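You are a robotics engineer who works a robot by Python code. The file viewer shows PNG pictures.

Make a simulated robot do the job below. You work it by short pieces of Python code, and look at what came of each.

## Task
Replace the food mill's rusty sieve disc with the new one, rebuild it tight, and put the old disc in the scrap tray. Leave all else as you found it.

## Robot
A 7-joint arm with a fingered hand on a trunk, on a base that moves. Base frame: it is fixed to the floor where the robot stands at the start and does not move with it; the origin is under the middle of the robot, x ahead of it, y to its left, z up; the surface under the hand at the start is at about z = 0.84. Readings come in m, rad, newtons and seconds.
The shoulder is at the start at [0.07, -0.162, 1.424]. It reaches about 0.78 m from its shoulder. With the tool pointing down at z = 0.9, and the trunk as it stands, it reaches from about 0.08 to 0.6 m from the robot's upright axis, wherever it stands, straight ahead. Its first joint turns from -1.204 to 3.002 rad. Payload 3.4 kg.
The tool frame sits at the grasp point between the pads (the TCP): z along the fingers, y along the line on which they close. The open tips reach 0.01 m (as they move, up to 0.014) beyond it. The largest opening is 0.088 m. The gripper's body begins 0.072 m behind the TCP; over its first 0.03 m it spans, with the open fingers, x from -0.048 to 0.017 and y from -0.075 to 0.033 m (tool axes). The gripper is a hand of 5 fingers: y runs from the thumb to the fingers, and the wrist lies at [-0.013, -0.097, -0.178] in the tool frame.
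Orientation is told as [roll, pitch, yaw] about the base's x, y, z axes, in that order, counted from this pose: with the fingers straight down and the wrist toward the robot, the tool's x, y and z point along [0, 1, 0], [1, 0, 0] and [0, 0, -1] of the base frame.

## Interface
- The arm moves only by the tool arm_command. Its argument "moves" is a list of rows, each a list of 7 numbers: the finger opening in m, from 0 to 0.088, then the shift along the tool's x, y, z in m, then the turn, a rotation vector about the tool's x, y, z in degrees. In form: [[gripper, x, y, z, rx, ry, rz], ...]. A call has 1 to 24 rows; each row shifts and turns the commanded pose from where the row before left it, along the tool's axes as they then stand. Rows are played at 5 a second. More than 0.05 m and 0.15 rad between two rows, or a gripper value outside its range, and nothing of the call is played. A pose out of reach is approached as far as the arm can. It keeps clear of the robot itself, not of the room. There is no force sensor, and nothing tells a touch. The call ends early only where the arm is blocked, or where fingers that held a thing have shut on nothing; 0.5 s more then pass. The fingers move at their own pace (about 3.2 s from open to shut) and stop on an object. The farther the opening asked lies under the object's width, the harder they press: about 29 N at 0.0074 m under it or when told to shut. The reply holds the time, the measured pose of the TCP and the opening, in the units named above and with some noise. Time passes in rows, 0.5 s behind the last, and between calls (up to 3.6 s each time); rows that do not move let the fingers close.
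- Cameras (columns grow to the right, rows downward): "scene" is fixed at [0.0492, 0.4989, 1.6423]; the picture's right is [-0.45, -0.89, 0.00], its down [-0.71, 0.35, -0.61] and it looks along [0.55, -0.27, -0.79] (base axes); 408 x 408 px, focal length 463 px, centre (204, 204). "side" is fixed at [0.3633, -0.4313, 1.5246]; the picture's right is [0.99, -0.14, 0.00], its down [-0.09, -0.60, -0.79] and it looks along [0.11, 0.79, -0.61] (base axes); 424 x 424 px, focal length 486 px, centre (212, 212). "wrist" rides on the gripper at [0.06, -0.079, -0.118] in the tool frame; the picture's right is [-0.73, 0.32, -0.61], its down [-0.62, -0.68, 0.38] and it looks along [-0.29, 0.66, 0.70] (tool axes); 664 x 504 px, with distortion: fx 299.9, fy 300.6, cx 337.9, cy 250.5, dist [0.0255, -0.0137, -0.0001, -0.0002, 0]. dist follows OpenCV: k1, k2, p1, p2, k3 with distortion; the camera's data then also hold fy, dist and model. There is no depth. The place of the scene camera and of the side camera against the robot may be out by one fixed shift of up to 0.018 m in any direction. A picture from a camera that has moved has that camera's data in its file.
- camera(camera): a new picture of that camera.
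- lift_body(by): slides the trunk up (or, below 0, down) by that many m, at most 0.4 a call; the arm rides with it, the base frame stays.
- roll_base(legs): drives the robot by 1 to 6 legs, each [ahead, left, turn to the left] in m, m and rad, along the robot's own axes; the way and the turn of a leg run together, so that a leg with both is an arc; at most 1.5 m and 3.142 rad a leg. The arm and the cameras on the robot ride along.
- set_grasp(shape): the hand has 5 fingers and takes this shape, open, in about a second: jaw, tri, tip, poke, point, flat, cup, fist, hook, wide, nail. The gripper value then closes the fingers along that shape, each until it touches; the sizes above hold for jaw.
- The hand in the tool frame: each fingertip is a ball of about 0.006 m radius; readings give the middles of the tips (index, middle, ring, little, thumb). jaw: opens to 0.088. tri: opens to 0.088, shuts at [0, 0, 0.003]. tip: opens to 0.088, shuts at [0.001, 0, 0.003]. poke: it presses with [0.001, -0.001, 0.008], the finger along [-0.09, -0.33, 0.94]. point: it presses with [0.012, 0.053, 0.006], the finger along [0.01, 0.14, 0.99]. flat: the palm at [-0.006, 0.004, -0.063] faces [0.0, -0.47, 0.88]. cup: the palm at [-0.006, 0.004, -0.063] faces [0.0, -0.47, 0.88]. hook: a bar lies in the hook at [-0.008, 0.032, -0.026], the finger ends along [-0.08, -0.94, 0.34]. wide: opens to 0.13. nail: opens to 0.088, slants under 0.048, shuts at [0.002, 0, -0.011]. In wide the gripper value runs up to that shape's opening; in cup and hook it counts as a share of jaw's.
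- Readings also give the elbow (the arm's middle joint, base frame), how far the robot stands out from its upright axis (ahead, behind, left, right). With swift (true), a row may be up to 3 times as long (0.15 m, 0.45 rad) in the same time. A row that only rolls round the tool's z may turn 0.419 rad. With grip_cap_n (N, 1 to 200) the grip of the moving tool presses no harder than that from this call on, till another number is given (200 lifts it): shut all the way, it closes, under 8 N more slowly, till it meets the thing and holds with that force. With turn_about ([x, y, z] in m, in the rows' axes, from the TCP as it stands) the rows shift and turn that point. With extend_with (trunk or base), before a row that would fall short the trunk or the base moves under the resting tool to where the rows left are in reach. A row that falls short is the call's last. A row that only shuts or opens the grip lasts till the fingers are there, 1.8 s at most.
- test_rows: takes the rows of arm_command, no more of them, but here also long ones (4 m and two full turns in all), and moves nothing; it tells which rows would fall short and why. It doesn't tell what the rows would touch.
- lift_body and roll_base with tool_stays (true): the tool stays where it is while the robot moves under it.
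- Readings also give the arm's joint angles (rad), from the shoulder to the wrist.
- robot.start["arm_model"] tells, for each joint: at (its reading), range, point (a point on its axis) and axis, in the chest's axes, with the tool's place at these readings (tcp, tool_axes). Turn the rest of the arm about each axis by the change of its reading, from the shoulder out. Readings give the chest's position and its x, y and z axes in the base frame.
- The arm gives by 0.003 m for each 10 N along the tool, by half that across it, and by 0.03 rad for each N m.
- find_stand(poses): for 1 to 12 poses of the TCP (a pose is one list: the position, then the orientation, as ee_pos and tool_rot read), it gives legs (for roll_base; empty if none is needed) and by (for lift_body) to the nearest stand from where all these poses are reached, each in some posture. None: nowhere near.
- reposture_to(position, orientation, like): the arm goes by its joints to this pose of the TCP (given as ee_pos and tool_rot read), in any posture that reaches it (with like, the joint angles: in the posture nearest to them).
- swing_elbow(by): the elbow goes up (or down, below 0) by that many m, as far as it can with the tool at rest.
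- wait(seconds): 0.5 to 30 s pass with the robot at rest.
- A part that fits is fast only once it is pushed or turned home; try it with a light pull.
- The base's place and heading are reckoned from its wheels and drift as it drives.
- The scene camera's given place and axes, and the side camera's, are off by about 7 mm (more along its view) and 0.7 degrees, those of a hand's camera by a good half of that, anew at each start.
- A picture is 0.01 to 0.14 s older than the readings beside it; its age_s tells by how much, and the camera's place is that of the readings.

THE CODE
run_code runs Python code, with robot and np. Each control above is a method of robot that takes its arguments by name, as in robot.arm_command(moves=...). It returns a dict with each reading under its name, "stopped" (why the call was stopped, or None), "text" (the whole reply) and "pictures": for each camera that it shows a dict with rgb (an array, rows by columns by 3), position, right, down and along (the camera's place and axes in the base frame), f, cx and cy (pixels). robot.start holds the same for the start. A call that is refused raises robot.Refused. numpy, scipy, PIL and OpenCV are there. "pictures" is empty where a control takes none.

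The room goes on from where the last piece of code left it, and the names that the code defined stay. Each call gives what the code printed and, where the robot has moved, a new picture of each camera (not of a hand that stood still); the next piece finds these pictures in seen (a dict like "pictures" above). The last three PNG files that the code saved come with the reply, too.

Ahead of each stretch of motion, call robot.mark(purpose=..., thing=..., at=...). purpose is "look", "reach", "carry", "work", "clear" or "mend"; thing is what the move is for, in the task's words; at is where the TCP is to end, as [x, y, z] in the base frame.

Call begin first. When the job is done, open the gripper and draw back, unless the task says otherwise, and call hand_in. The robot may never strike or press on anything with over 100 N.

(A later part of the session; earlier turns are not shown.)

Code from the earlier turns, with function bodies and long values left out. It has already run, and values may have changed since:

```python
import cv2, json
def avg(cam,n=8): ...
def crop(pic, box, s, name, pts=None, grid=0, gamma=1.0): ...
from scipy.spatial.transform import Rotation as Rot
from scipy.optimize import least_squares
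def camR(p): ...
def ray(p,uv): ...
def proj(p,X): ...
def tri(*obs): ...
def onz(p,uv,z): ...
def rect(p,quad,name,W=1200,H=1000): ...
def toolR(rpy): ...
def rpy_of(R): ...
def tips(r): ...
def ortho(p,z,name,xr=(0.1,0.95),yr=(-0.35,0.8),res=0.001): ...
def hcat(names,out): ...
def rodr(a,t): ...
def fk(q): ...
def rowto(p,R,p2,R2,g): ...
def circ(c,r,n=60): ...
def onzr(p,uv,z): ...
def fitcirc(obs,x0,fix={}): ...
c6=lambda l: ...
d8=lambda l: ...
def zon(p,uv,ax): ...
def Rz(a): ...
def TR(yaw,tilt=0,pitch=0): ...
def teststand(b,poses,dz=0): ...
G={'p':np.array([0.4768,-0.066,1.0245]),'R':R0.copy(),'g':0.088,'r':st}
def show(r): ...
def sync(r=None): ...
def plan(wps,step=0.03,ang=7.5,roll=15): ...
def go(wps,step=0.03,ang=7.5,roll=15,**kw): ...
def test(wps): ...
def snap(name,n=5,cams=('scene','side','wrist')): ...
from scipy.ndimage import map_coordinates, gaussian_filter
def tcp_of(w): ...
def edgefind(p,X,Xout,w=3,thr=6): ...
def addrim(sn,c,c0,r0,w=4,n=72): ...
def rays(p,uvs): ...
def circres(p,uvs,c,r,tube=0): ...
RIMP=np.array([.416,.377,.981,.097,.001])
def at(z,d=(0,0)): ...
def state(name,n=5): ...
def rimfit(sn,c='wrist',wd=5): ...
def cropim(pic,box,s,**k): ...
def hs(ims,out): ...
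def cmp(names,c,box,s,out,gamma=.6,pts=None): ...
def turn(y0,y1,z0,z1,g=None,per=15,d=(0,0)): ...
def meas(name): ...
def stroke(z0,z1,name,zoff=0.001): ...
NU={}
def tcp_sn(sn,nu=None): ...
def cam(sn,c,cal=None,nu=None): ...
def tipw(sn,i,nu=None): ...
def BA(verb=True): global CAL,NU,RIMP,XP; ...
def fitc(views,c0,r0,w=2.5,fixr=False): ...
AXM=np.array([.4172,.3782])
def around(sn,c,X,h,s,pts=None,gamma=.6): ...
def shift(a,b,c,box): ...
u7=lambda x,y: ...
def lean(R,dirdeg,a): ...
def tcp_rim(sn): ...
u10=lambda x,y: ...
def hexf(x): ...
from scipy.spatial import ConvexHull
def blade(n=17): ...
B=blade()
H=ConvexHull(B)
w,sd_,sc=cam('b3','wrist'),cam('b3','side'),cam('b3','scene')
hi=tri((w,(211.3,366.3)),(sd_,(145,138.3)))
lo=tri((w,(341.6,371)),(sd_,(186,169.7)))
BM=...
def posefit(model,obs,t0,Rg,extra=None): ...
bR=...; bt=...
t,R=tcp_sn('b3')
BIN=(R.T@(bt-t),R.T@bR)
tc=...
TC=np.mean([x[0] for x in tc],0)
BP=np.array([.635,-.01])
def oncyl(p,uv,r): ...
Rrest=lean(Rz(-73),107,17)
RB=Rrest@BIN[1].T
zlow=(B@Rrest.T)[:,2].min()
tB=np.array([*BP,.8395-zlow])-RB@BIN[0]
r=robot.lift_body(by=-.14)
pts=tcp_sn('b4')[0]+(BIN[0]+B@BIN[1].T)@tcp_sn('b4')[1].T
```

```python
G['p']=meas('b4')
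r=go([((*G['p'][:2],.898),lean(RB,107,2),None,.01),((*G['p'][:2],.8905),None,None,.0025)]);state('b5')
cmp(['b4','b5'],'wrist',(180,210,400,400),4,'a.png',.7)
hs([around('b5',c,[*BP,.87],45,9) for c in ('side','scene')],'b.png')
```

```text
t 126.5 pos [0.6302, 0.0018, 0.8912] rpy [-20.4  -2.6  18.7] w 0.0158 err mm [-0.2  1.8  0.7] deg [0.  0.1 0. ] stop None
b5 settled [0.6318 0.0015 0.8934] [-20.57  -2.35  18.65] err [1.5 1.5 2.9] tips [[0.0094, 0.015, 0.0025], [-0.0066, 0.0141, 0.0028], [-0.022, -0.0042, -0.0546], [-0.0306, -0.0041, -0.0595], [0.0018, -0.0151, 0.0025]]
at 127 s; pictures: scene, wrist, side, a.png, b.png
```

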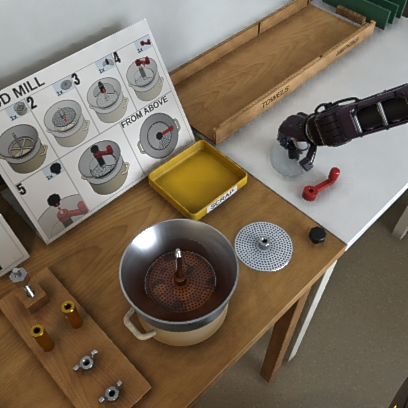

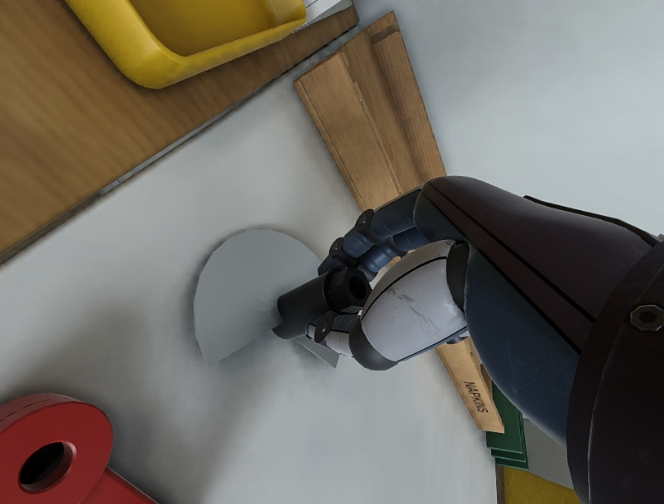

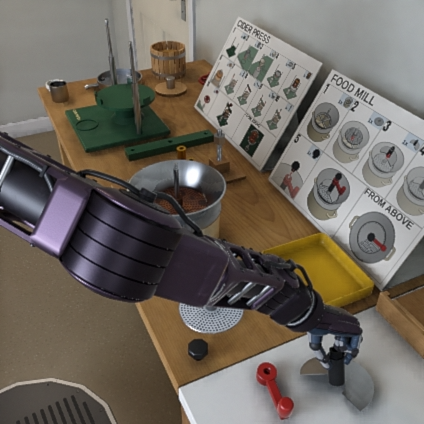

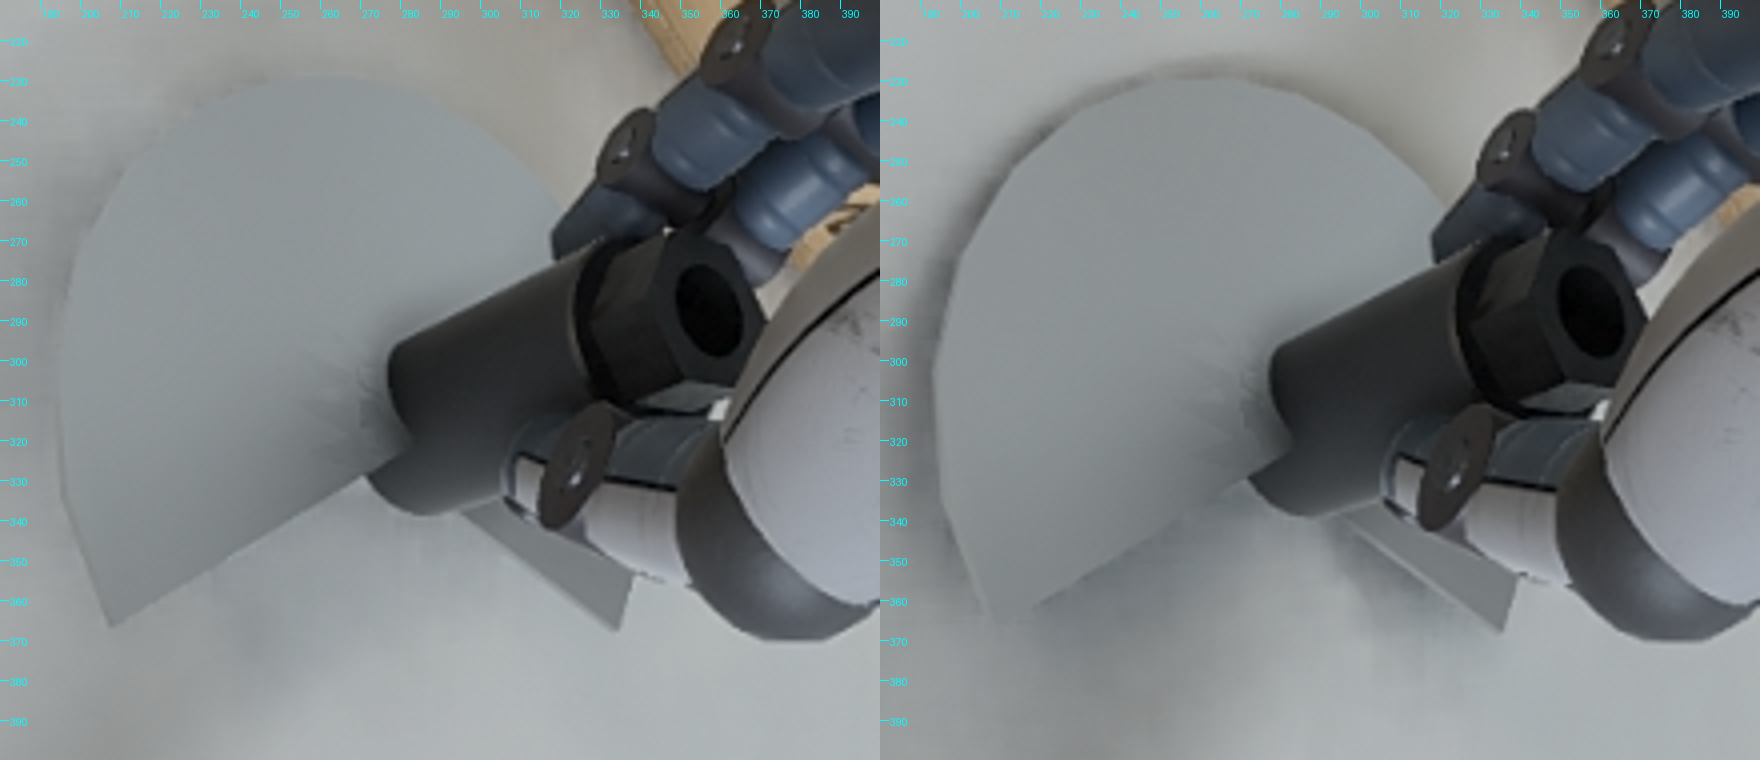

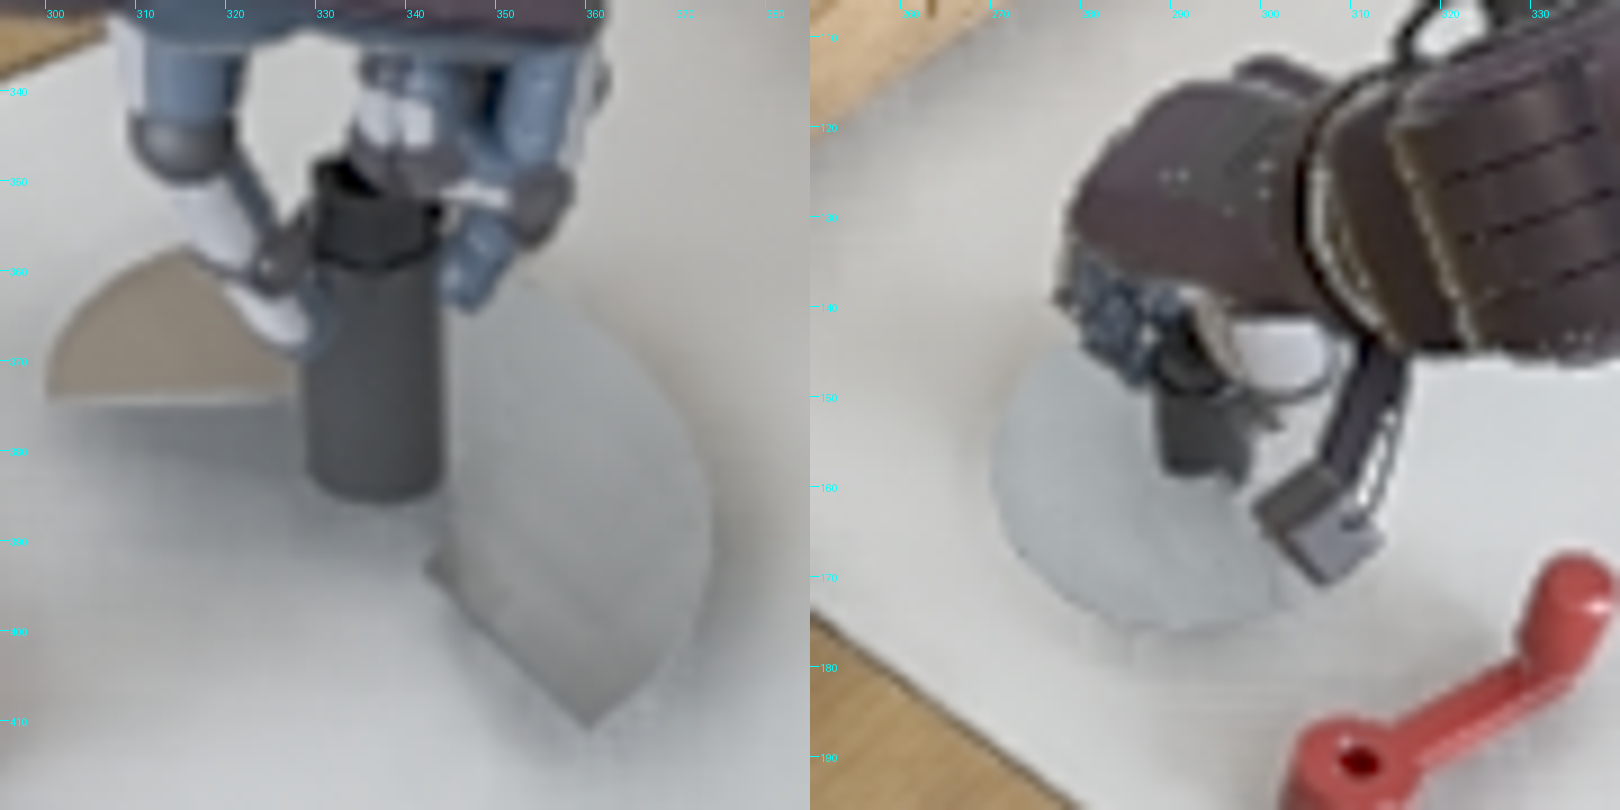

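```python
print(shift('b4','b5','wrist',(320,268,365,312)))
r=go([(G['p']+[0,0,-.0015],None)]);state('b6');print(shift('b5','b6','wrist',(320,268,365,312)),shift('b5','b6','wrist',(5,390,120,500)))
robot.mark(purpose='clear',thing="food mill's blade",at=(G['p']-G['R'][:,2]*.06).tolist())
r=go([(None,None,.018),(None,None,.022),(None,None,.026),(None,None,.034)]);state('b7')
cmp(['b6','b7'],'wrist',(180,210,400,400),4,'a.png',.7)
hs([around('b7',c,[*BP,.87],45,9) for c in ('side','scene')],'b.png')
```

```text
[0.24 0.24]
t 126.8 pos [0.6302, 0.0018, 0.8911] rpy [-20.6  -2.6  18.6] w 0.0158 err mm [-0.2  1.8  2.1] deg [-0.1  0.  -0. ] stop None
b6 settled [0.6319 0.0015 0.8932] [-20.57  -2.47  18.63] err [1.5 1.5 4.2] tips [[0.0094, 0.015, 0.0025], [-0.0066, 0.0141, 0.0028], [-0.022, -0.0042, -0.0546], [-0.0306, -0.0041, -0.0595], [0.0018, -0.0151, 0.0025]]
[-0.09 -0.07] [0.54 0.77]
t 128.6 pos [0.6321, 0.0014, 0.8875] rpy [-20.5  -2.4  18.7] w 0.0344 err mm [ 1.7  1.4 -1.5] deg [-0.1  0.3  0. ] stop None
b7 settled [0.631  0.0013 0.8895] [-20.64  -2.23  18.64] err [0.6 1.3 0.5] tips [[0.0081, 0.0228, 0.0031], [-0.0066, 0.0227, 0.0034], [-0.0209, -0.0076, -0.0478], [-0.0305, -0.007, -0.0528], [0.0001, -0.0245, 0.0021]]
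at 129 s; pictures: scene, wrist, side, a.png, b.png
```

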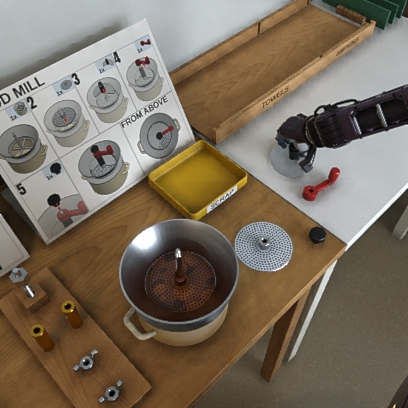

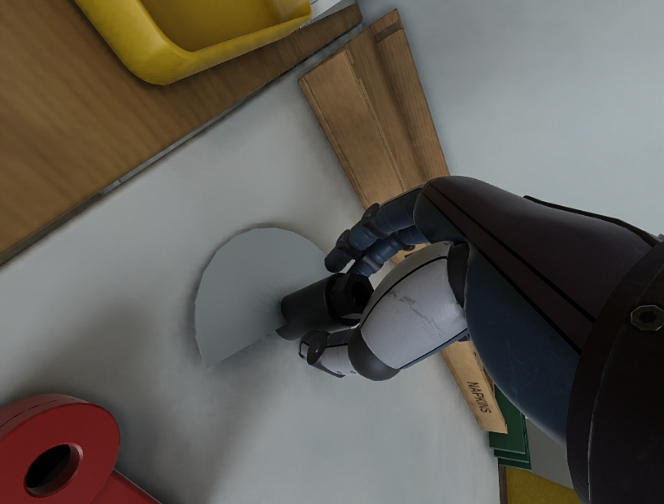

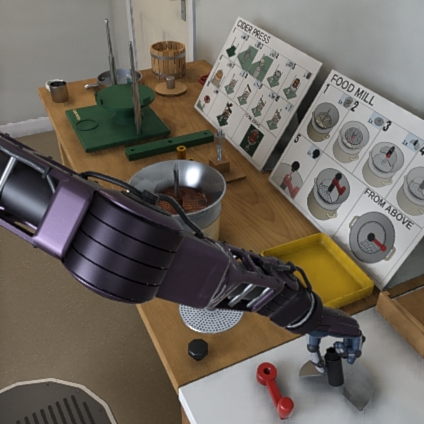

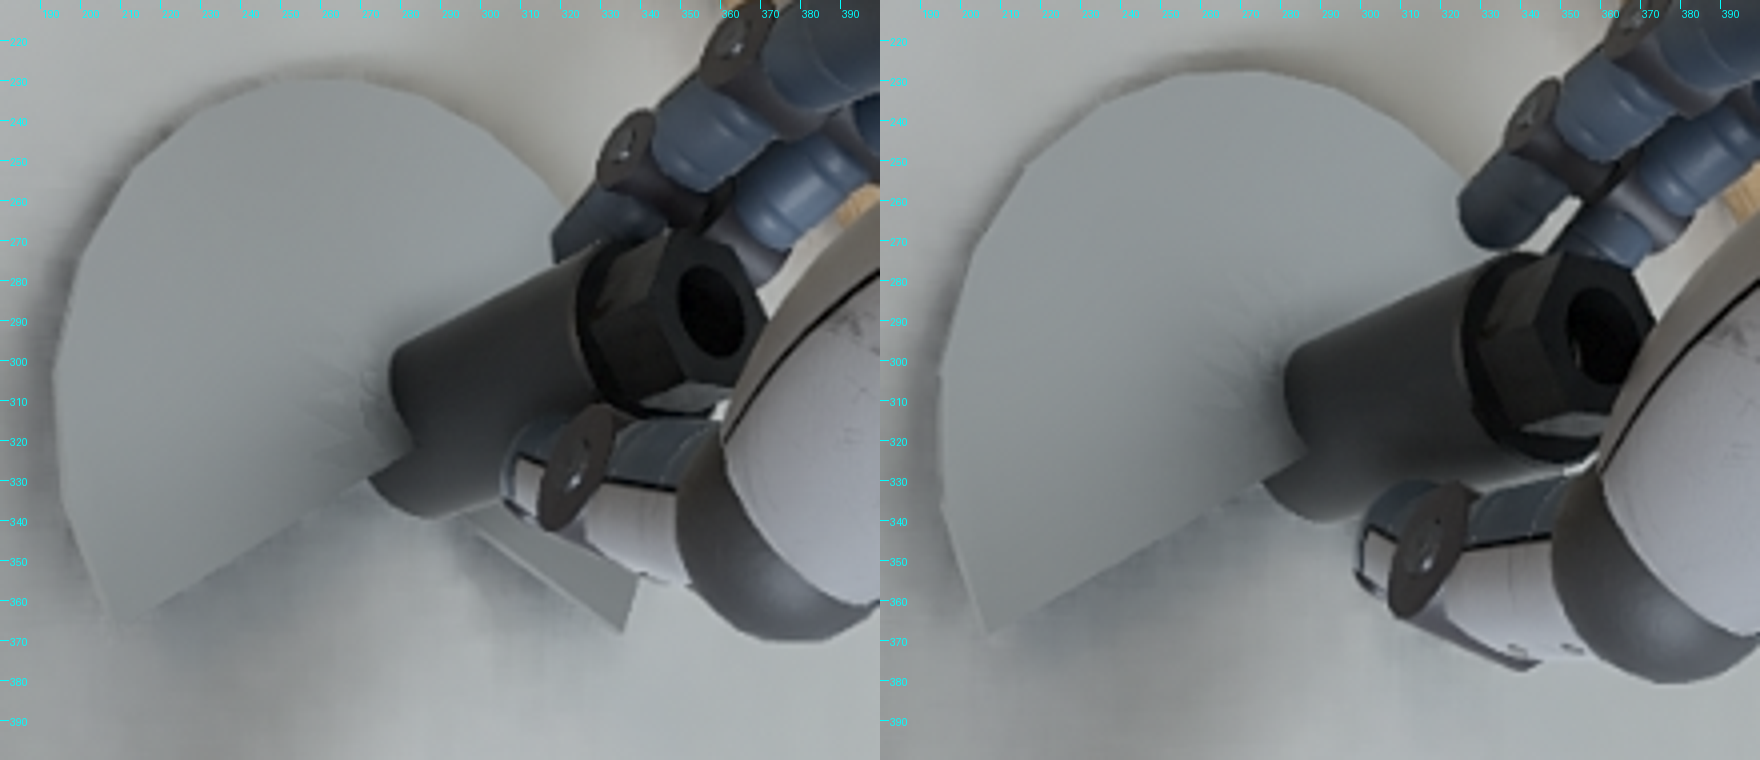

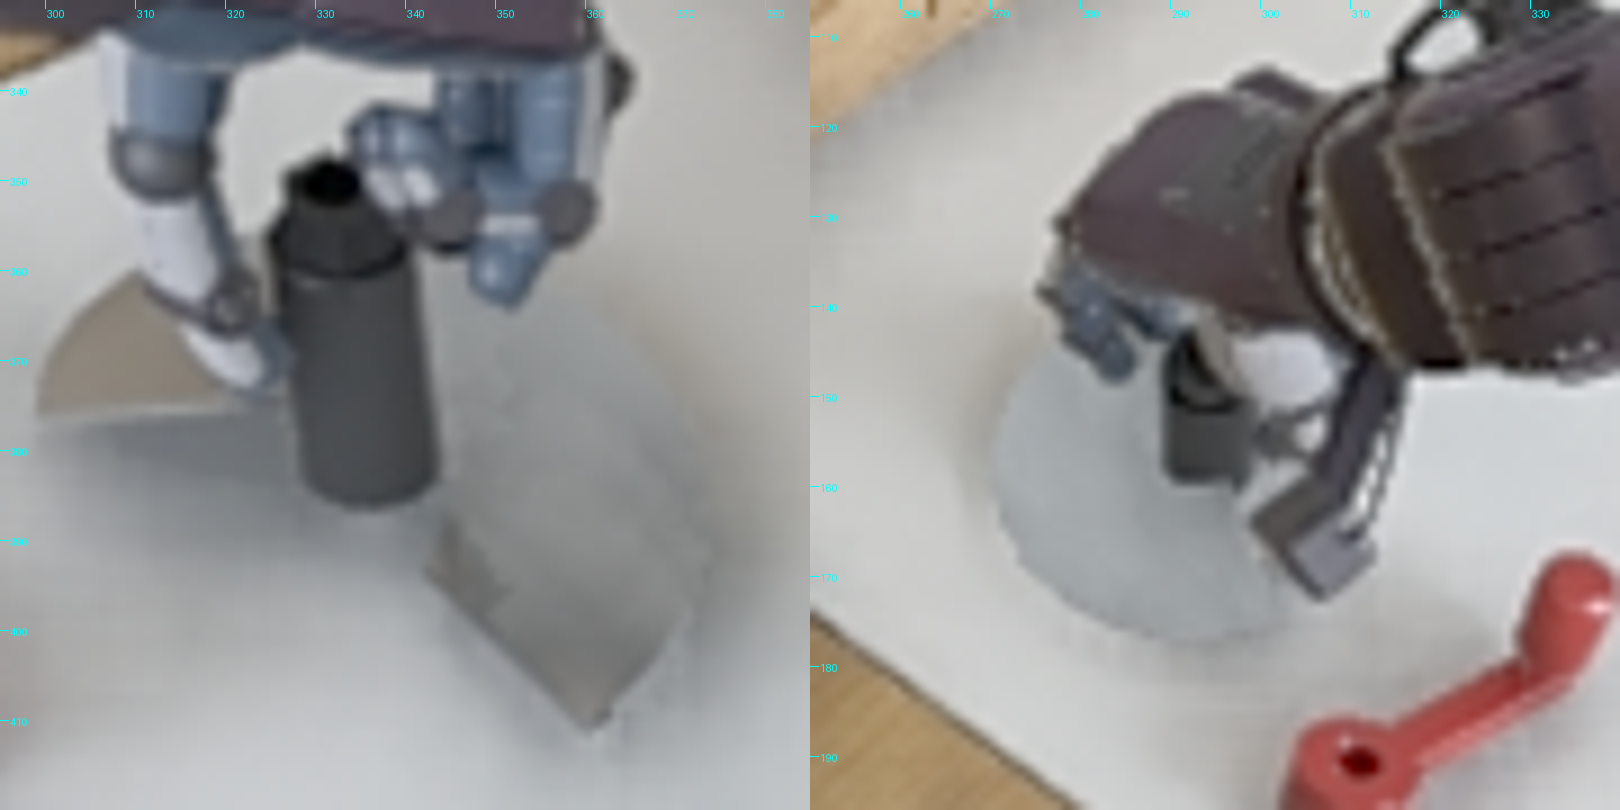

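```python
r=go([(None,None,.038),(None,None,.042),(None,None,.046)]);state('b8')
print(shift('b7','b8','wrist',(278,285,340,320)),shift('b7','b8','wrist',(5,390,120,500)))
cmp(['b7','b8'],'wrist',(180,210,400,400),4,'a.png',.7)
hs([around('b8',c,[*BP,.87],45,9) for c in ('side','scene')],'b.png')
```

```text
t 130.5 pos [0.632, 0.0013, 0.8874] rpy [-20.5  -2.4  18.7] w 0.0451 err mm [ 1.6  1.3 -1.6] deg [-0.1  0.3  0. ] stop None
b8 settled [0.631  0.0013 0.8895] [-20.64  -2.23  18.64] err [0.6 1.3 0.5] tips [[0.0077, 0.0289, 0.0023], [-0.0065, 0.0291, 0.0029], [-0.021, -0.0055, -0.0463], [-0.0307, -0.0069, -0.0521], [-0.0009, -0.0282, 0.0019]]
[0.15 0.  ] [ 0.08 -0.  ]
at 131 s; pictures: scene, wrist, side, a.png, b.png
```

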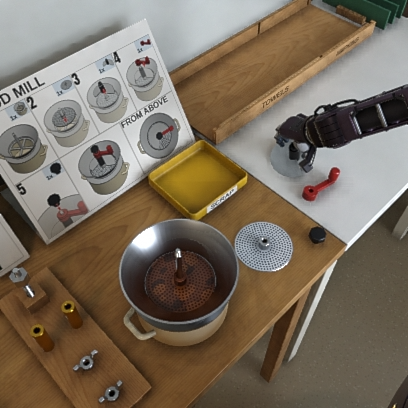

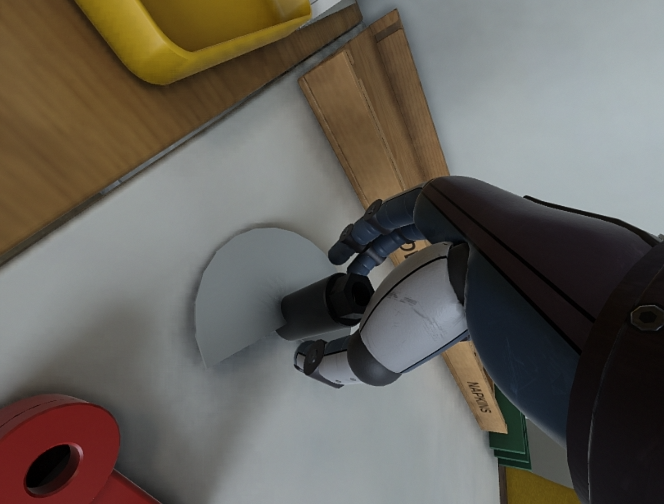

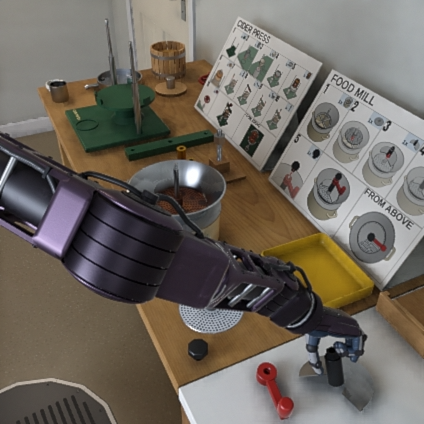

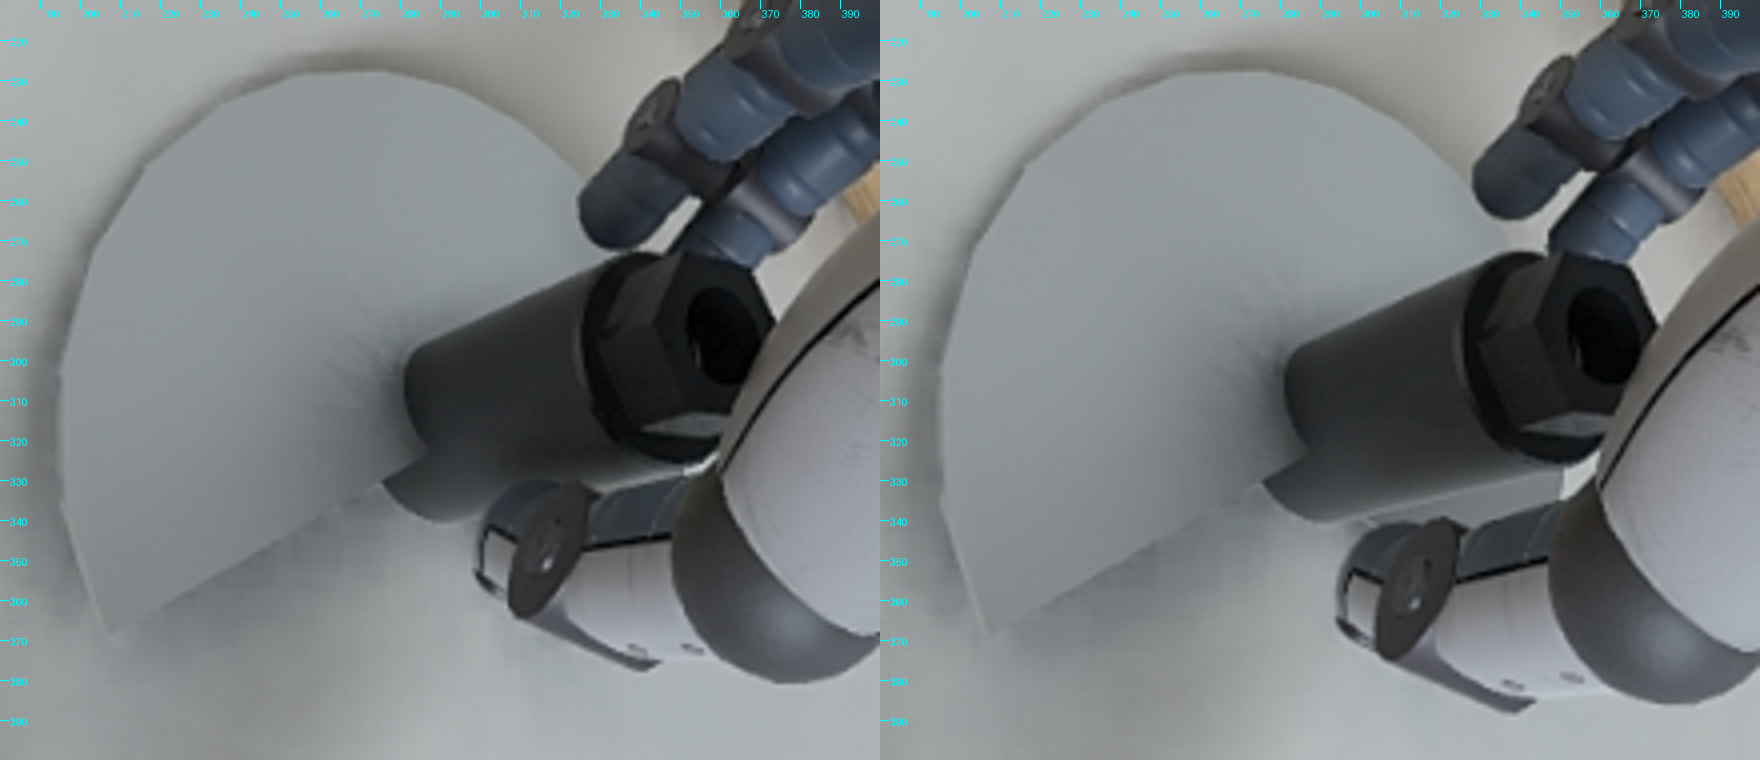

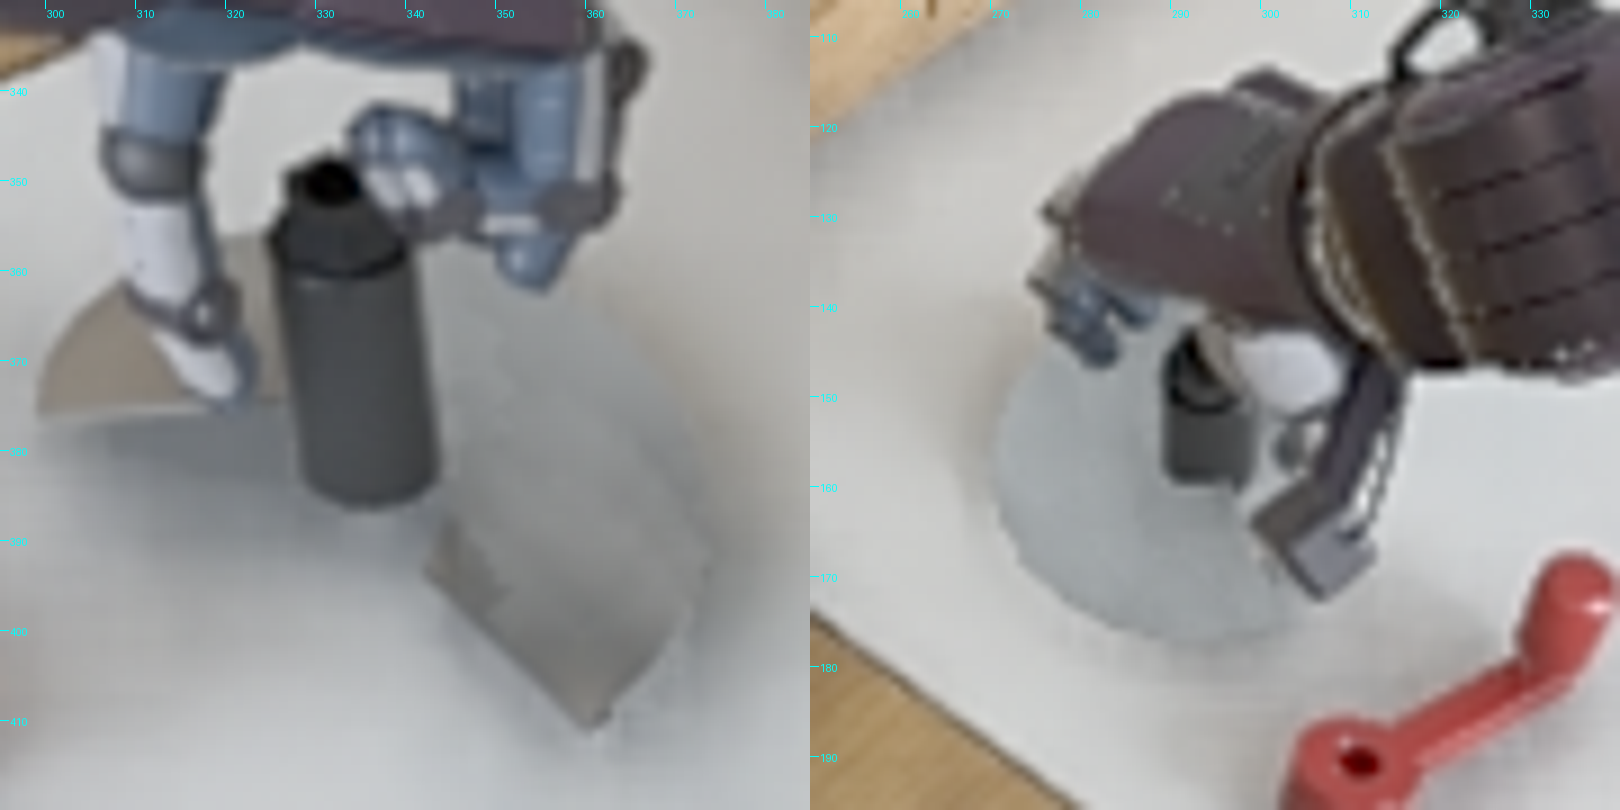

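```python
BPOSE=(meas('b8'),G['R'].copy())
OD=fitc([cam('b8','scene'),cam('b3','wrist'),cam('b3','side')],at(.9355),.0595,2,True)
r=go([(G['p']-G['R'][:,2]*.05,None,None,.017)])
def gp(X,R): return np.array(X)-R@np.array([0.0005,0,.003])
RD=TR(18,24)
robot.mark(purpose='reach',thing="rusty sieve disc",at=gp(at(.9455),RD).tolist())
r=go([((.55,.14,1.03),TR(18,-2)),((.44,.32,1.06),TR(18,20)),(gp(at(1.05),RD),RD),(gp(at(1.0),RD),RD,.042,.025)],step=.035);state('d0');tcp_rim('d0');print(r['text'])
cmp(['d0'],'wrist',(230,210,420,400),5,'a.png',.5,pts=np.vstack([at(1.031),circ(at(.9532),.0105,12),circ(at(.9355),.0105,12)]))
hs([around('d0',c,at(1.01),55,8) for c in ('side','scene')],'b.png')
```

```text
circle [0.4163 0.3792 0.9377 0.0595] 103 229
t 131.5 pos [0.6229, 0.0167, 0.9337] rpy [-20.5  -2.4  18.7] w 0.0451 err mm [ 0.2  0.9 -2.1] deg [-0.1  0.3  0. ] stop None
t 135.2 pos [0.4158, 0.3781, 1.0007] rpy [23.6  0.3 18. ] w 0.041 err mm [-1.9  1.5 -1.8] deg [-0.5  0.2  0. ] stop None
d0 settled [0.4171 0.3793 1.0021] [23.63  0.4  18.16] err [-0.6  2.7 -0.4] tips [[0.0068, 0.0257, 0.0029], [-0.0068, 0.0276, 0.0036], [-0.021, -0.0055, -0.0463], [-0.0307, -0.0069, -0.0521], [-0.0001, -0.0273, 0.0021]]
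rim in d0 wrist [0.4172 0.3791 0.9792] inl 61 89
tcp by rim [0.4171 0.3784 1.0018] vs cmd [-0.6  1.8 -0.8]
time: 135.2
ee_pos: [0.4158, 0.3781, 1.0007]
tool_rot: [0.412, 0.006, 0.315]
width: 0.041
shape: tri
fingertips: [[0.0068, 0.0257, 0.0029], [-0.0068, 0.0276, 0.0036], [-0.021, -0.0055, -0.0463], [-0.0307, -0.0069, -0.0521], [-0.0001, -0.0273, 0.0021]]
joint angles: [1.386, 0.773, -1.847, 2.169, 0.468, -1.051, 2.0]
elbow: [0.4012, 0.0237, 1.2349]
joints allow a turn about the tool's z of: [1.571, -6.283]
trunk travel left (down, up): [-0.771, 0.169]
robot x, y, heading: [-0.0241, 0.2243, 0.416]
stands out: [0.518, 0.261, 0.261, 0.427]
chest position: [-0.0242, 0.2258, 1.2846]
chest axes: [[0.9141, 0.4056, -0.0009], [-0.4056, 0.9141, 0.0013], [0.0013, -0.0008, 1.0]]
at 135 s; pictures: scene, wrist, side, a.png, b.png
```

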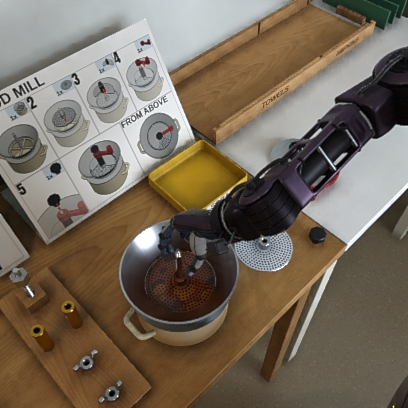

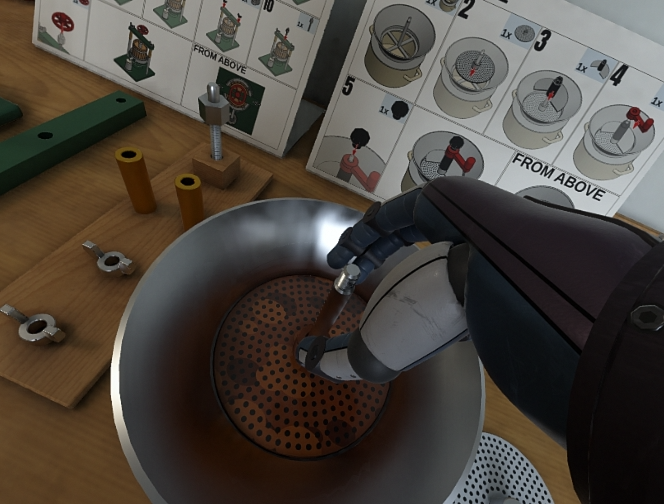

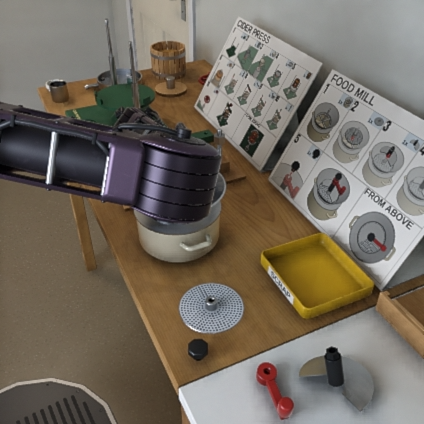

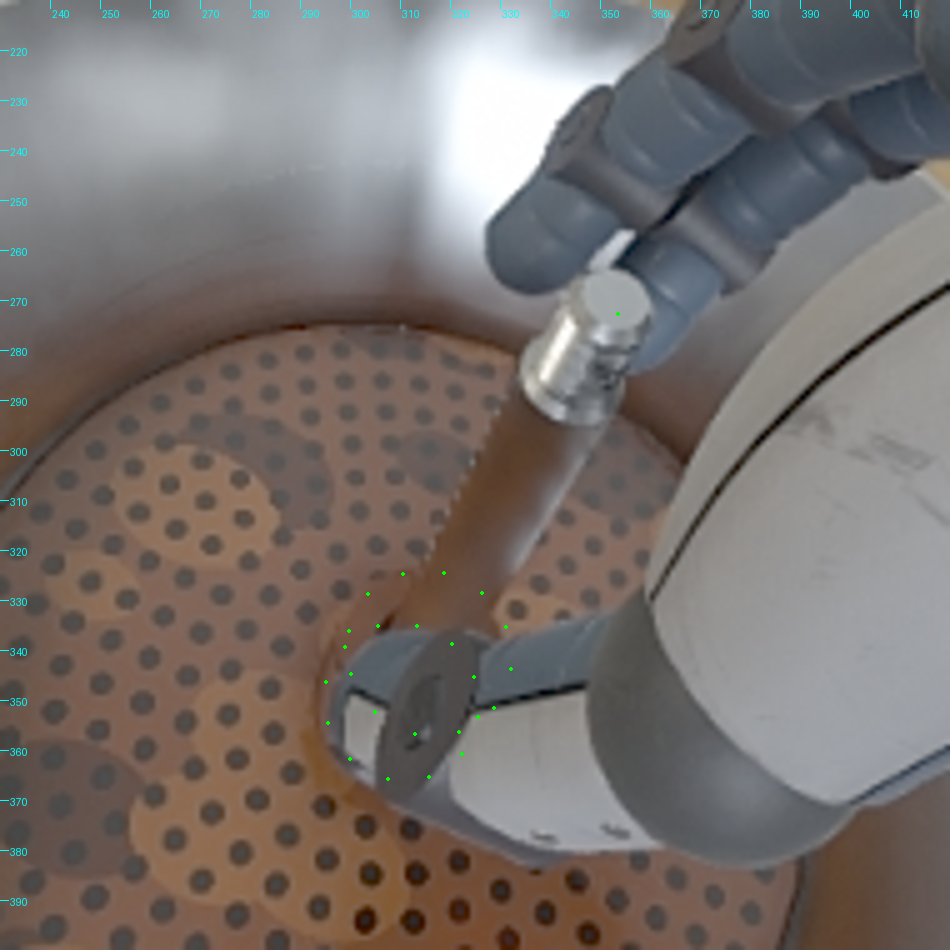

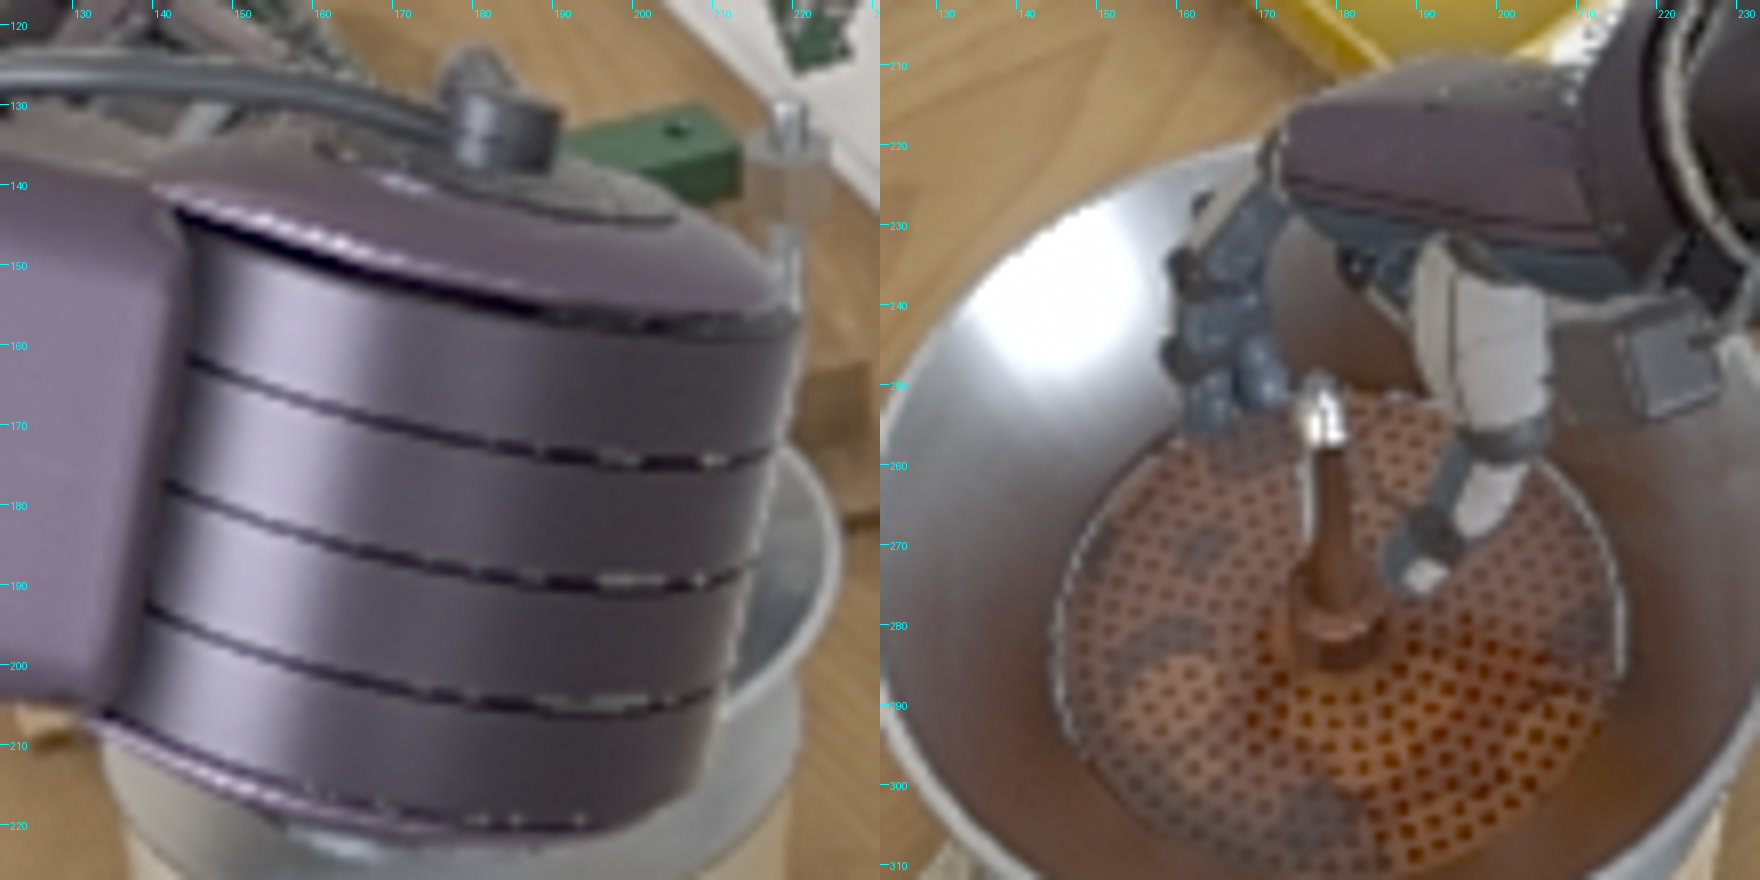

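```python
def orthoarr(p,c,h=.065,res=.00025):
    xs=np.arange(h,-h,-res);X,Y=np.meshgrid(xs+c[0],xs+c[1],indexing='ij'); uv=proj(p,np.stack([X.ravel(),Y.ravel(),np.full(X.size,c[2])],1))-0.5
    return cv2.remap(np.float32(p['rgb']),uv[:,0].reshape(X.shape).astype('f'),uv[:,1].reshape(X.shape).astype('f'),cv2.INTER_CUBIC)
from scipy.ndimage import gaussian_laplace, maximum_filter
def holes(p,c,R=np.eye(3),rmin=.018,rmax=.0585,sig=1.4,frac=.35):
    g=np.log(np.asarray(p['rgb'],float)[...,0]+5); L=gaussian_laplace(g,sig); m=(L==maximum_filter(L,5))
    ys,xs=np.nonzero(m[1:-1,1:-1]);ys+=1;xs+=1
    dx=(L[ys,xs+1]-L[ys,xs-1])/(2*(2*L[ys,xs]-L[ys,xs+1]-L[ys,xs-1])+1e-9);dy=(L[ys+1,xs]-L[ys-1,xs])/(2*(2*L[ys,xs]-L[ys+1,xs]-L[ys-1,xs])+1e-9)
    gxx=gaussian_filter(g,sig,order=(0,2))[ys,xs];gyy=gaussian_filter(g,sig,order=(2,0))[ys,xs];gxy=gaussian_filter(g,sig,order=(1,1))[ys,xs]
    rnd=(gxx*gyy-gxy**2)/((gxx+gyy)**2+1e-12)
    uv=np.c_[xs+dx+.5,ys+dy+.5];q=onplane(p,uv,c,R);rr=np.linalg.norm(q,axis=1);k=(rr>rmin)&(rr<rmax)&(rnd>.17)
    v=L[ys,xs];k&=v>frac*np.percentile(v[k],80);return uv[k]
def onplane(p,uv,c,R):
    o,d=rays(p,uv);n=R[:,2];X=o+d*(((c-o)@n)/(d@n))[:,None];return ((X-c)@R)[:,:2]
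p=cam('kp0','wrist');c=np.array([.4605,.1751,.844]);uv=holes(p,c,rmin=.014,sig=1.2);rr=np.linalg.norm(onplane(p,uv,c,np.eye(3)),axis=1)
print(len(uv));print(np.histogram(rr*1000,np.arange(14,60,1))[0])
NU['d0']=np.r_[RIMP[:3]-rimfit('d0'),0,0,0]
p=cam('d0','wrist')
for z in (.934,.935,.936,.937,.938):
    uv=holes(p,at(z));rr=np.linalg.norm(onplane(p,uv,at(z),np.eye(3)),axis=1);print(z,np.histogram(rr*1000,np.arange(14,60,1))[0])
crop(p,(200,260,400,470),5,'a.png',pts=uv,gamma=.5)
```

```text
293
[ 0  4  6  4  0  0  0 11  7  4  0  0  9 10  6  0  0  4 12 16  0  0  0 16
 14 11  0  0 10 19 18  0  0  0 23 19 11  0  0 19 19 21  0  0  0]
rim in d0 wrist [0.4172 0.3791 0.9792] inl 61 89
0.934 [ 0  0  0  0  0  0  0  4 12  0  0  0  0 21  1  0  0  0 21  6  1  0  0  0
 31  0  0  0  0 37  0  0  0  0 15 25  0  0  0  0 44  2  0  0  0]
0.935 [ 0  0  0  0  0  0  0  6 10  0  0  0  6 15  1  0  0  0 17 11  0  0  0 11
 20  0  0  0  7 25  5  0  0  0 21 19  0  0  0 10 35  1  0  0  0]
0.936 [ 0  0  0  0  0  0  1  6  9  0  0  0  7  8  7  0  0  7  8 13  0  0  2 10
 19  0  0  0 12 16  9  0  0  9 13 18  0  0  3 15 28  0  0  0  0]
0.937 [ 0  0  0  0  0  0  4  3  5  4  0  4  4  6  8  0  1  8  6 13  0  0  7  7
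 14  3  0  7  6 14 10  0  1 11 11 17  0  0  9 14 22  1  0  0  3]
0.938 [ 0  0  0  0  2  0  5  2  3  6  0  6  3  3 10  0  6  3  6 12  1  4  4  7
 10  6  0 11  4 10 12  0  8  5 10 17  0  5  8 11 17  5  0  2  2]
at 135 s; pictures: a.png
```

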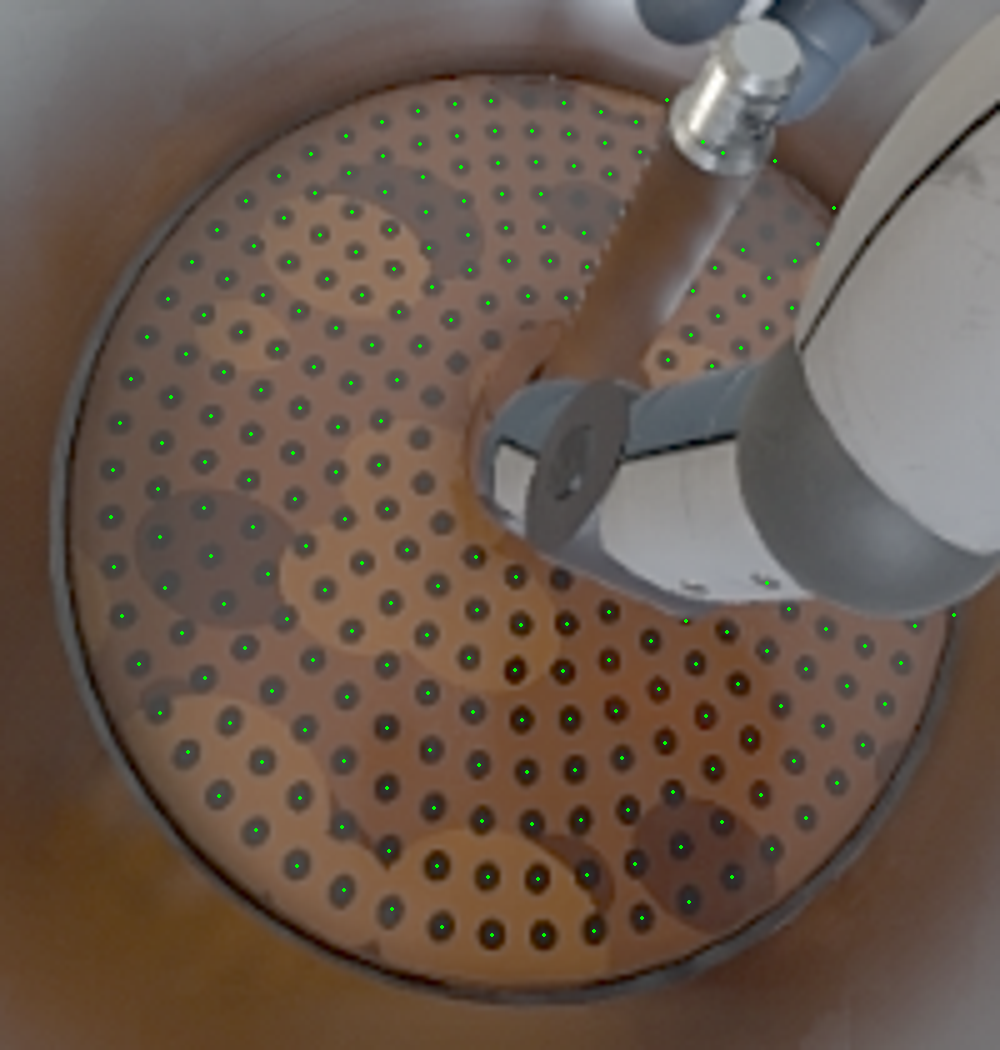

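```python
def discfit(p,c0,Rg=np.eye(3),tilt=True,sig=1.4,search=False,v=True):
    c,R=np.array(c0,float),Rg
    def res(x,uv,c,R):
        rr=np.linalg.norm(onplane(p,uv,c+x[:3],Rot.from_rotvec([x[3],x[4],0]).as_matrix()@R),axis=1)
        k=np.clip(np.round((rr-.0165)/.0055),0,7); return np.r_[(rr-.0165-.0055*k)*1000,x[3:5]*(1 if tilt else 1e4)]
    for it in range(2):
        uv=holes(p,c,R,sig=sig,rmin=.014); best=None
        rng=np.random.default_rng(0)
        for j in range(40 if (search and it==0) else 1):
            x0=np.zeros(5) if j==0 else rng.normal(size=5)*[.002,.002,.003,.04*tilt,.04*tilt]
            s=least_squares(res,x0,args=(uv,c,R),loss='cauchy',f_scale=.5 if it==0 else .15,x_scale=[.001]*3+[.02]*2)
            if best is None or s.cost<best.cost:best=s
        x=best.x;c=c+x[:3];R=Rot.from_rotvec([x[3],x[4],0]).as_matrix()@R
    if v: print('disc',c.round(4),'normal tilt xy',np.degrees(np.arcsin(R[:2,2])).round(2),'inl',(np.abs(best.fun)<.25).sum(),len(uv))
    return c,R
discfit(cam('d0','wrist'),at(.9345));discfit(cam('b3','wrist'),at(.9345),sig=1.1)
for n in ('kp0','kp1','kp3'):discfit(cam(n,'wrist'),[.4605,.1751,.843],sig=1.2)
G['p']=G['p']+[-.001,.0017,-.001];G['R']=Rot.from_rotvec(np.radians([-.3,.2,0])).as_matrix()@G['R']
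r=go([(gp(at(.965),RD),RD,None,.018),(gp(at(.9452),RD),RD,None,.007)]);state('d1');tcp_rim('d1');discfit(cam('d1','wrist'),at(.9345),sig=1.8)
cmp(['d1'],'wrist',(250,110,480,400),4,'a.png',.5)
hs([around('d1',c,at(.98),55,9) for c in ('scene',)],'b.png')
```

```text
disc [0.4177 0.3784 0.932 ] normal tilt xy [-0.61  0.17] inl 191 230
disc [0.4182 0.3787 0.9297] normal tilt xy [-0.54  0.04] inl 178 210
disc [0.4621 0.1766 0.8429] normal tilt xy [-0.05 -0.07] inl 239 293
disc [0.4625 0.176  0.8421] normal tilt xy [-0.18 -0.1 ] inl 229 293
disc [0.4612 0.1767 0.8429] normal tilt xy [-0.1  -0.14] inl 222 289
t 136.6 pos [0.4179, 0.3757, 0.9472] rpy [24.1 -0.1 18.1] w 0.0411 err mm [ 0.2 -0.9 -0.5] deg [ 0.1 -0.   0.1] stop None
d1 settled [0.4189 0.3759 0.9496] [2.407e+01 1.000e-02 1.817e+01] err [ 1.1 -0.7  1.9] tips [[0.0068, 0.0257, 0.0029], [-0.0068, 0.0276, 0.0036], [-0.021, -0.0055, -0.0463], [-0.0307, -0.0069, -0.0521], [-0.0001, -0.0273, 0.0021]]
rim in d1 wrist [0.4178 0.3783 0.9798] inl 59 80
tcp by rim [0.4183 0.3758 0.9487] vs cmd [ 0.5 -0.8  1. ]
disc [0.4183 0.3785 0.9333] normal tilt xy [-0.85  0.4 ] inl 153 199
at 137 s; pictures: scene, wrist, side, a.png, b.png
```

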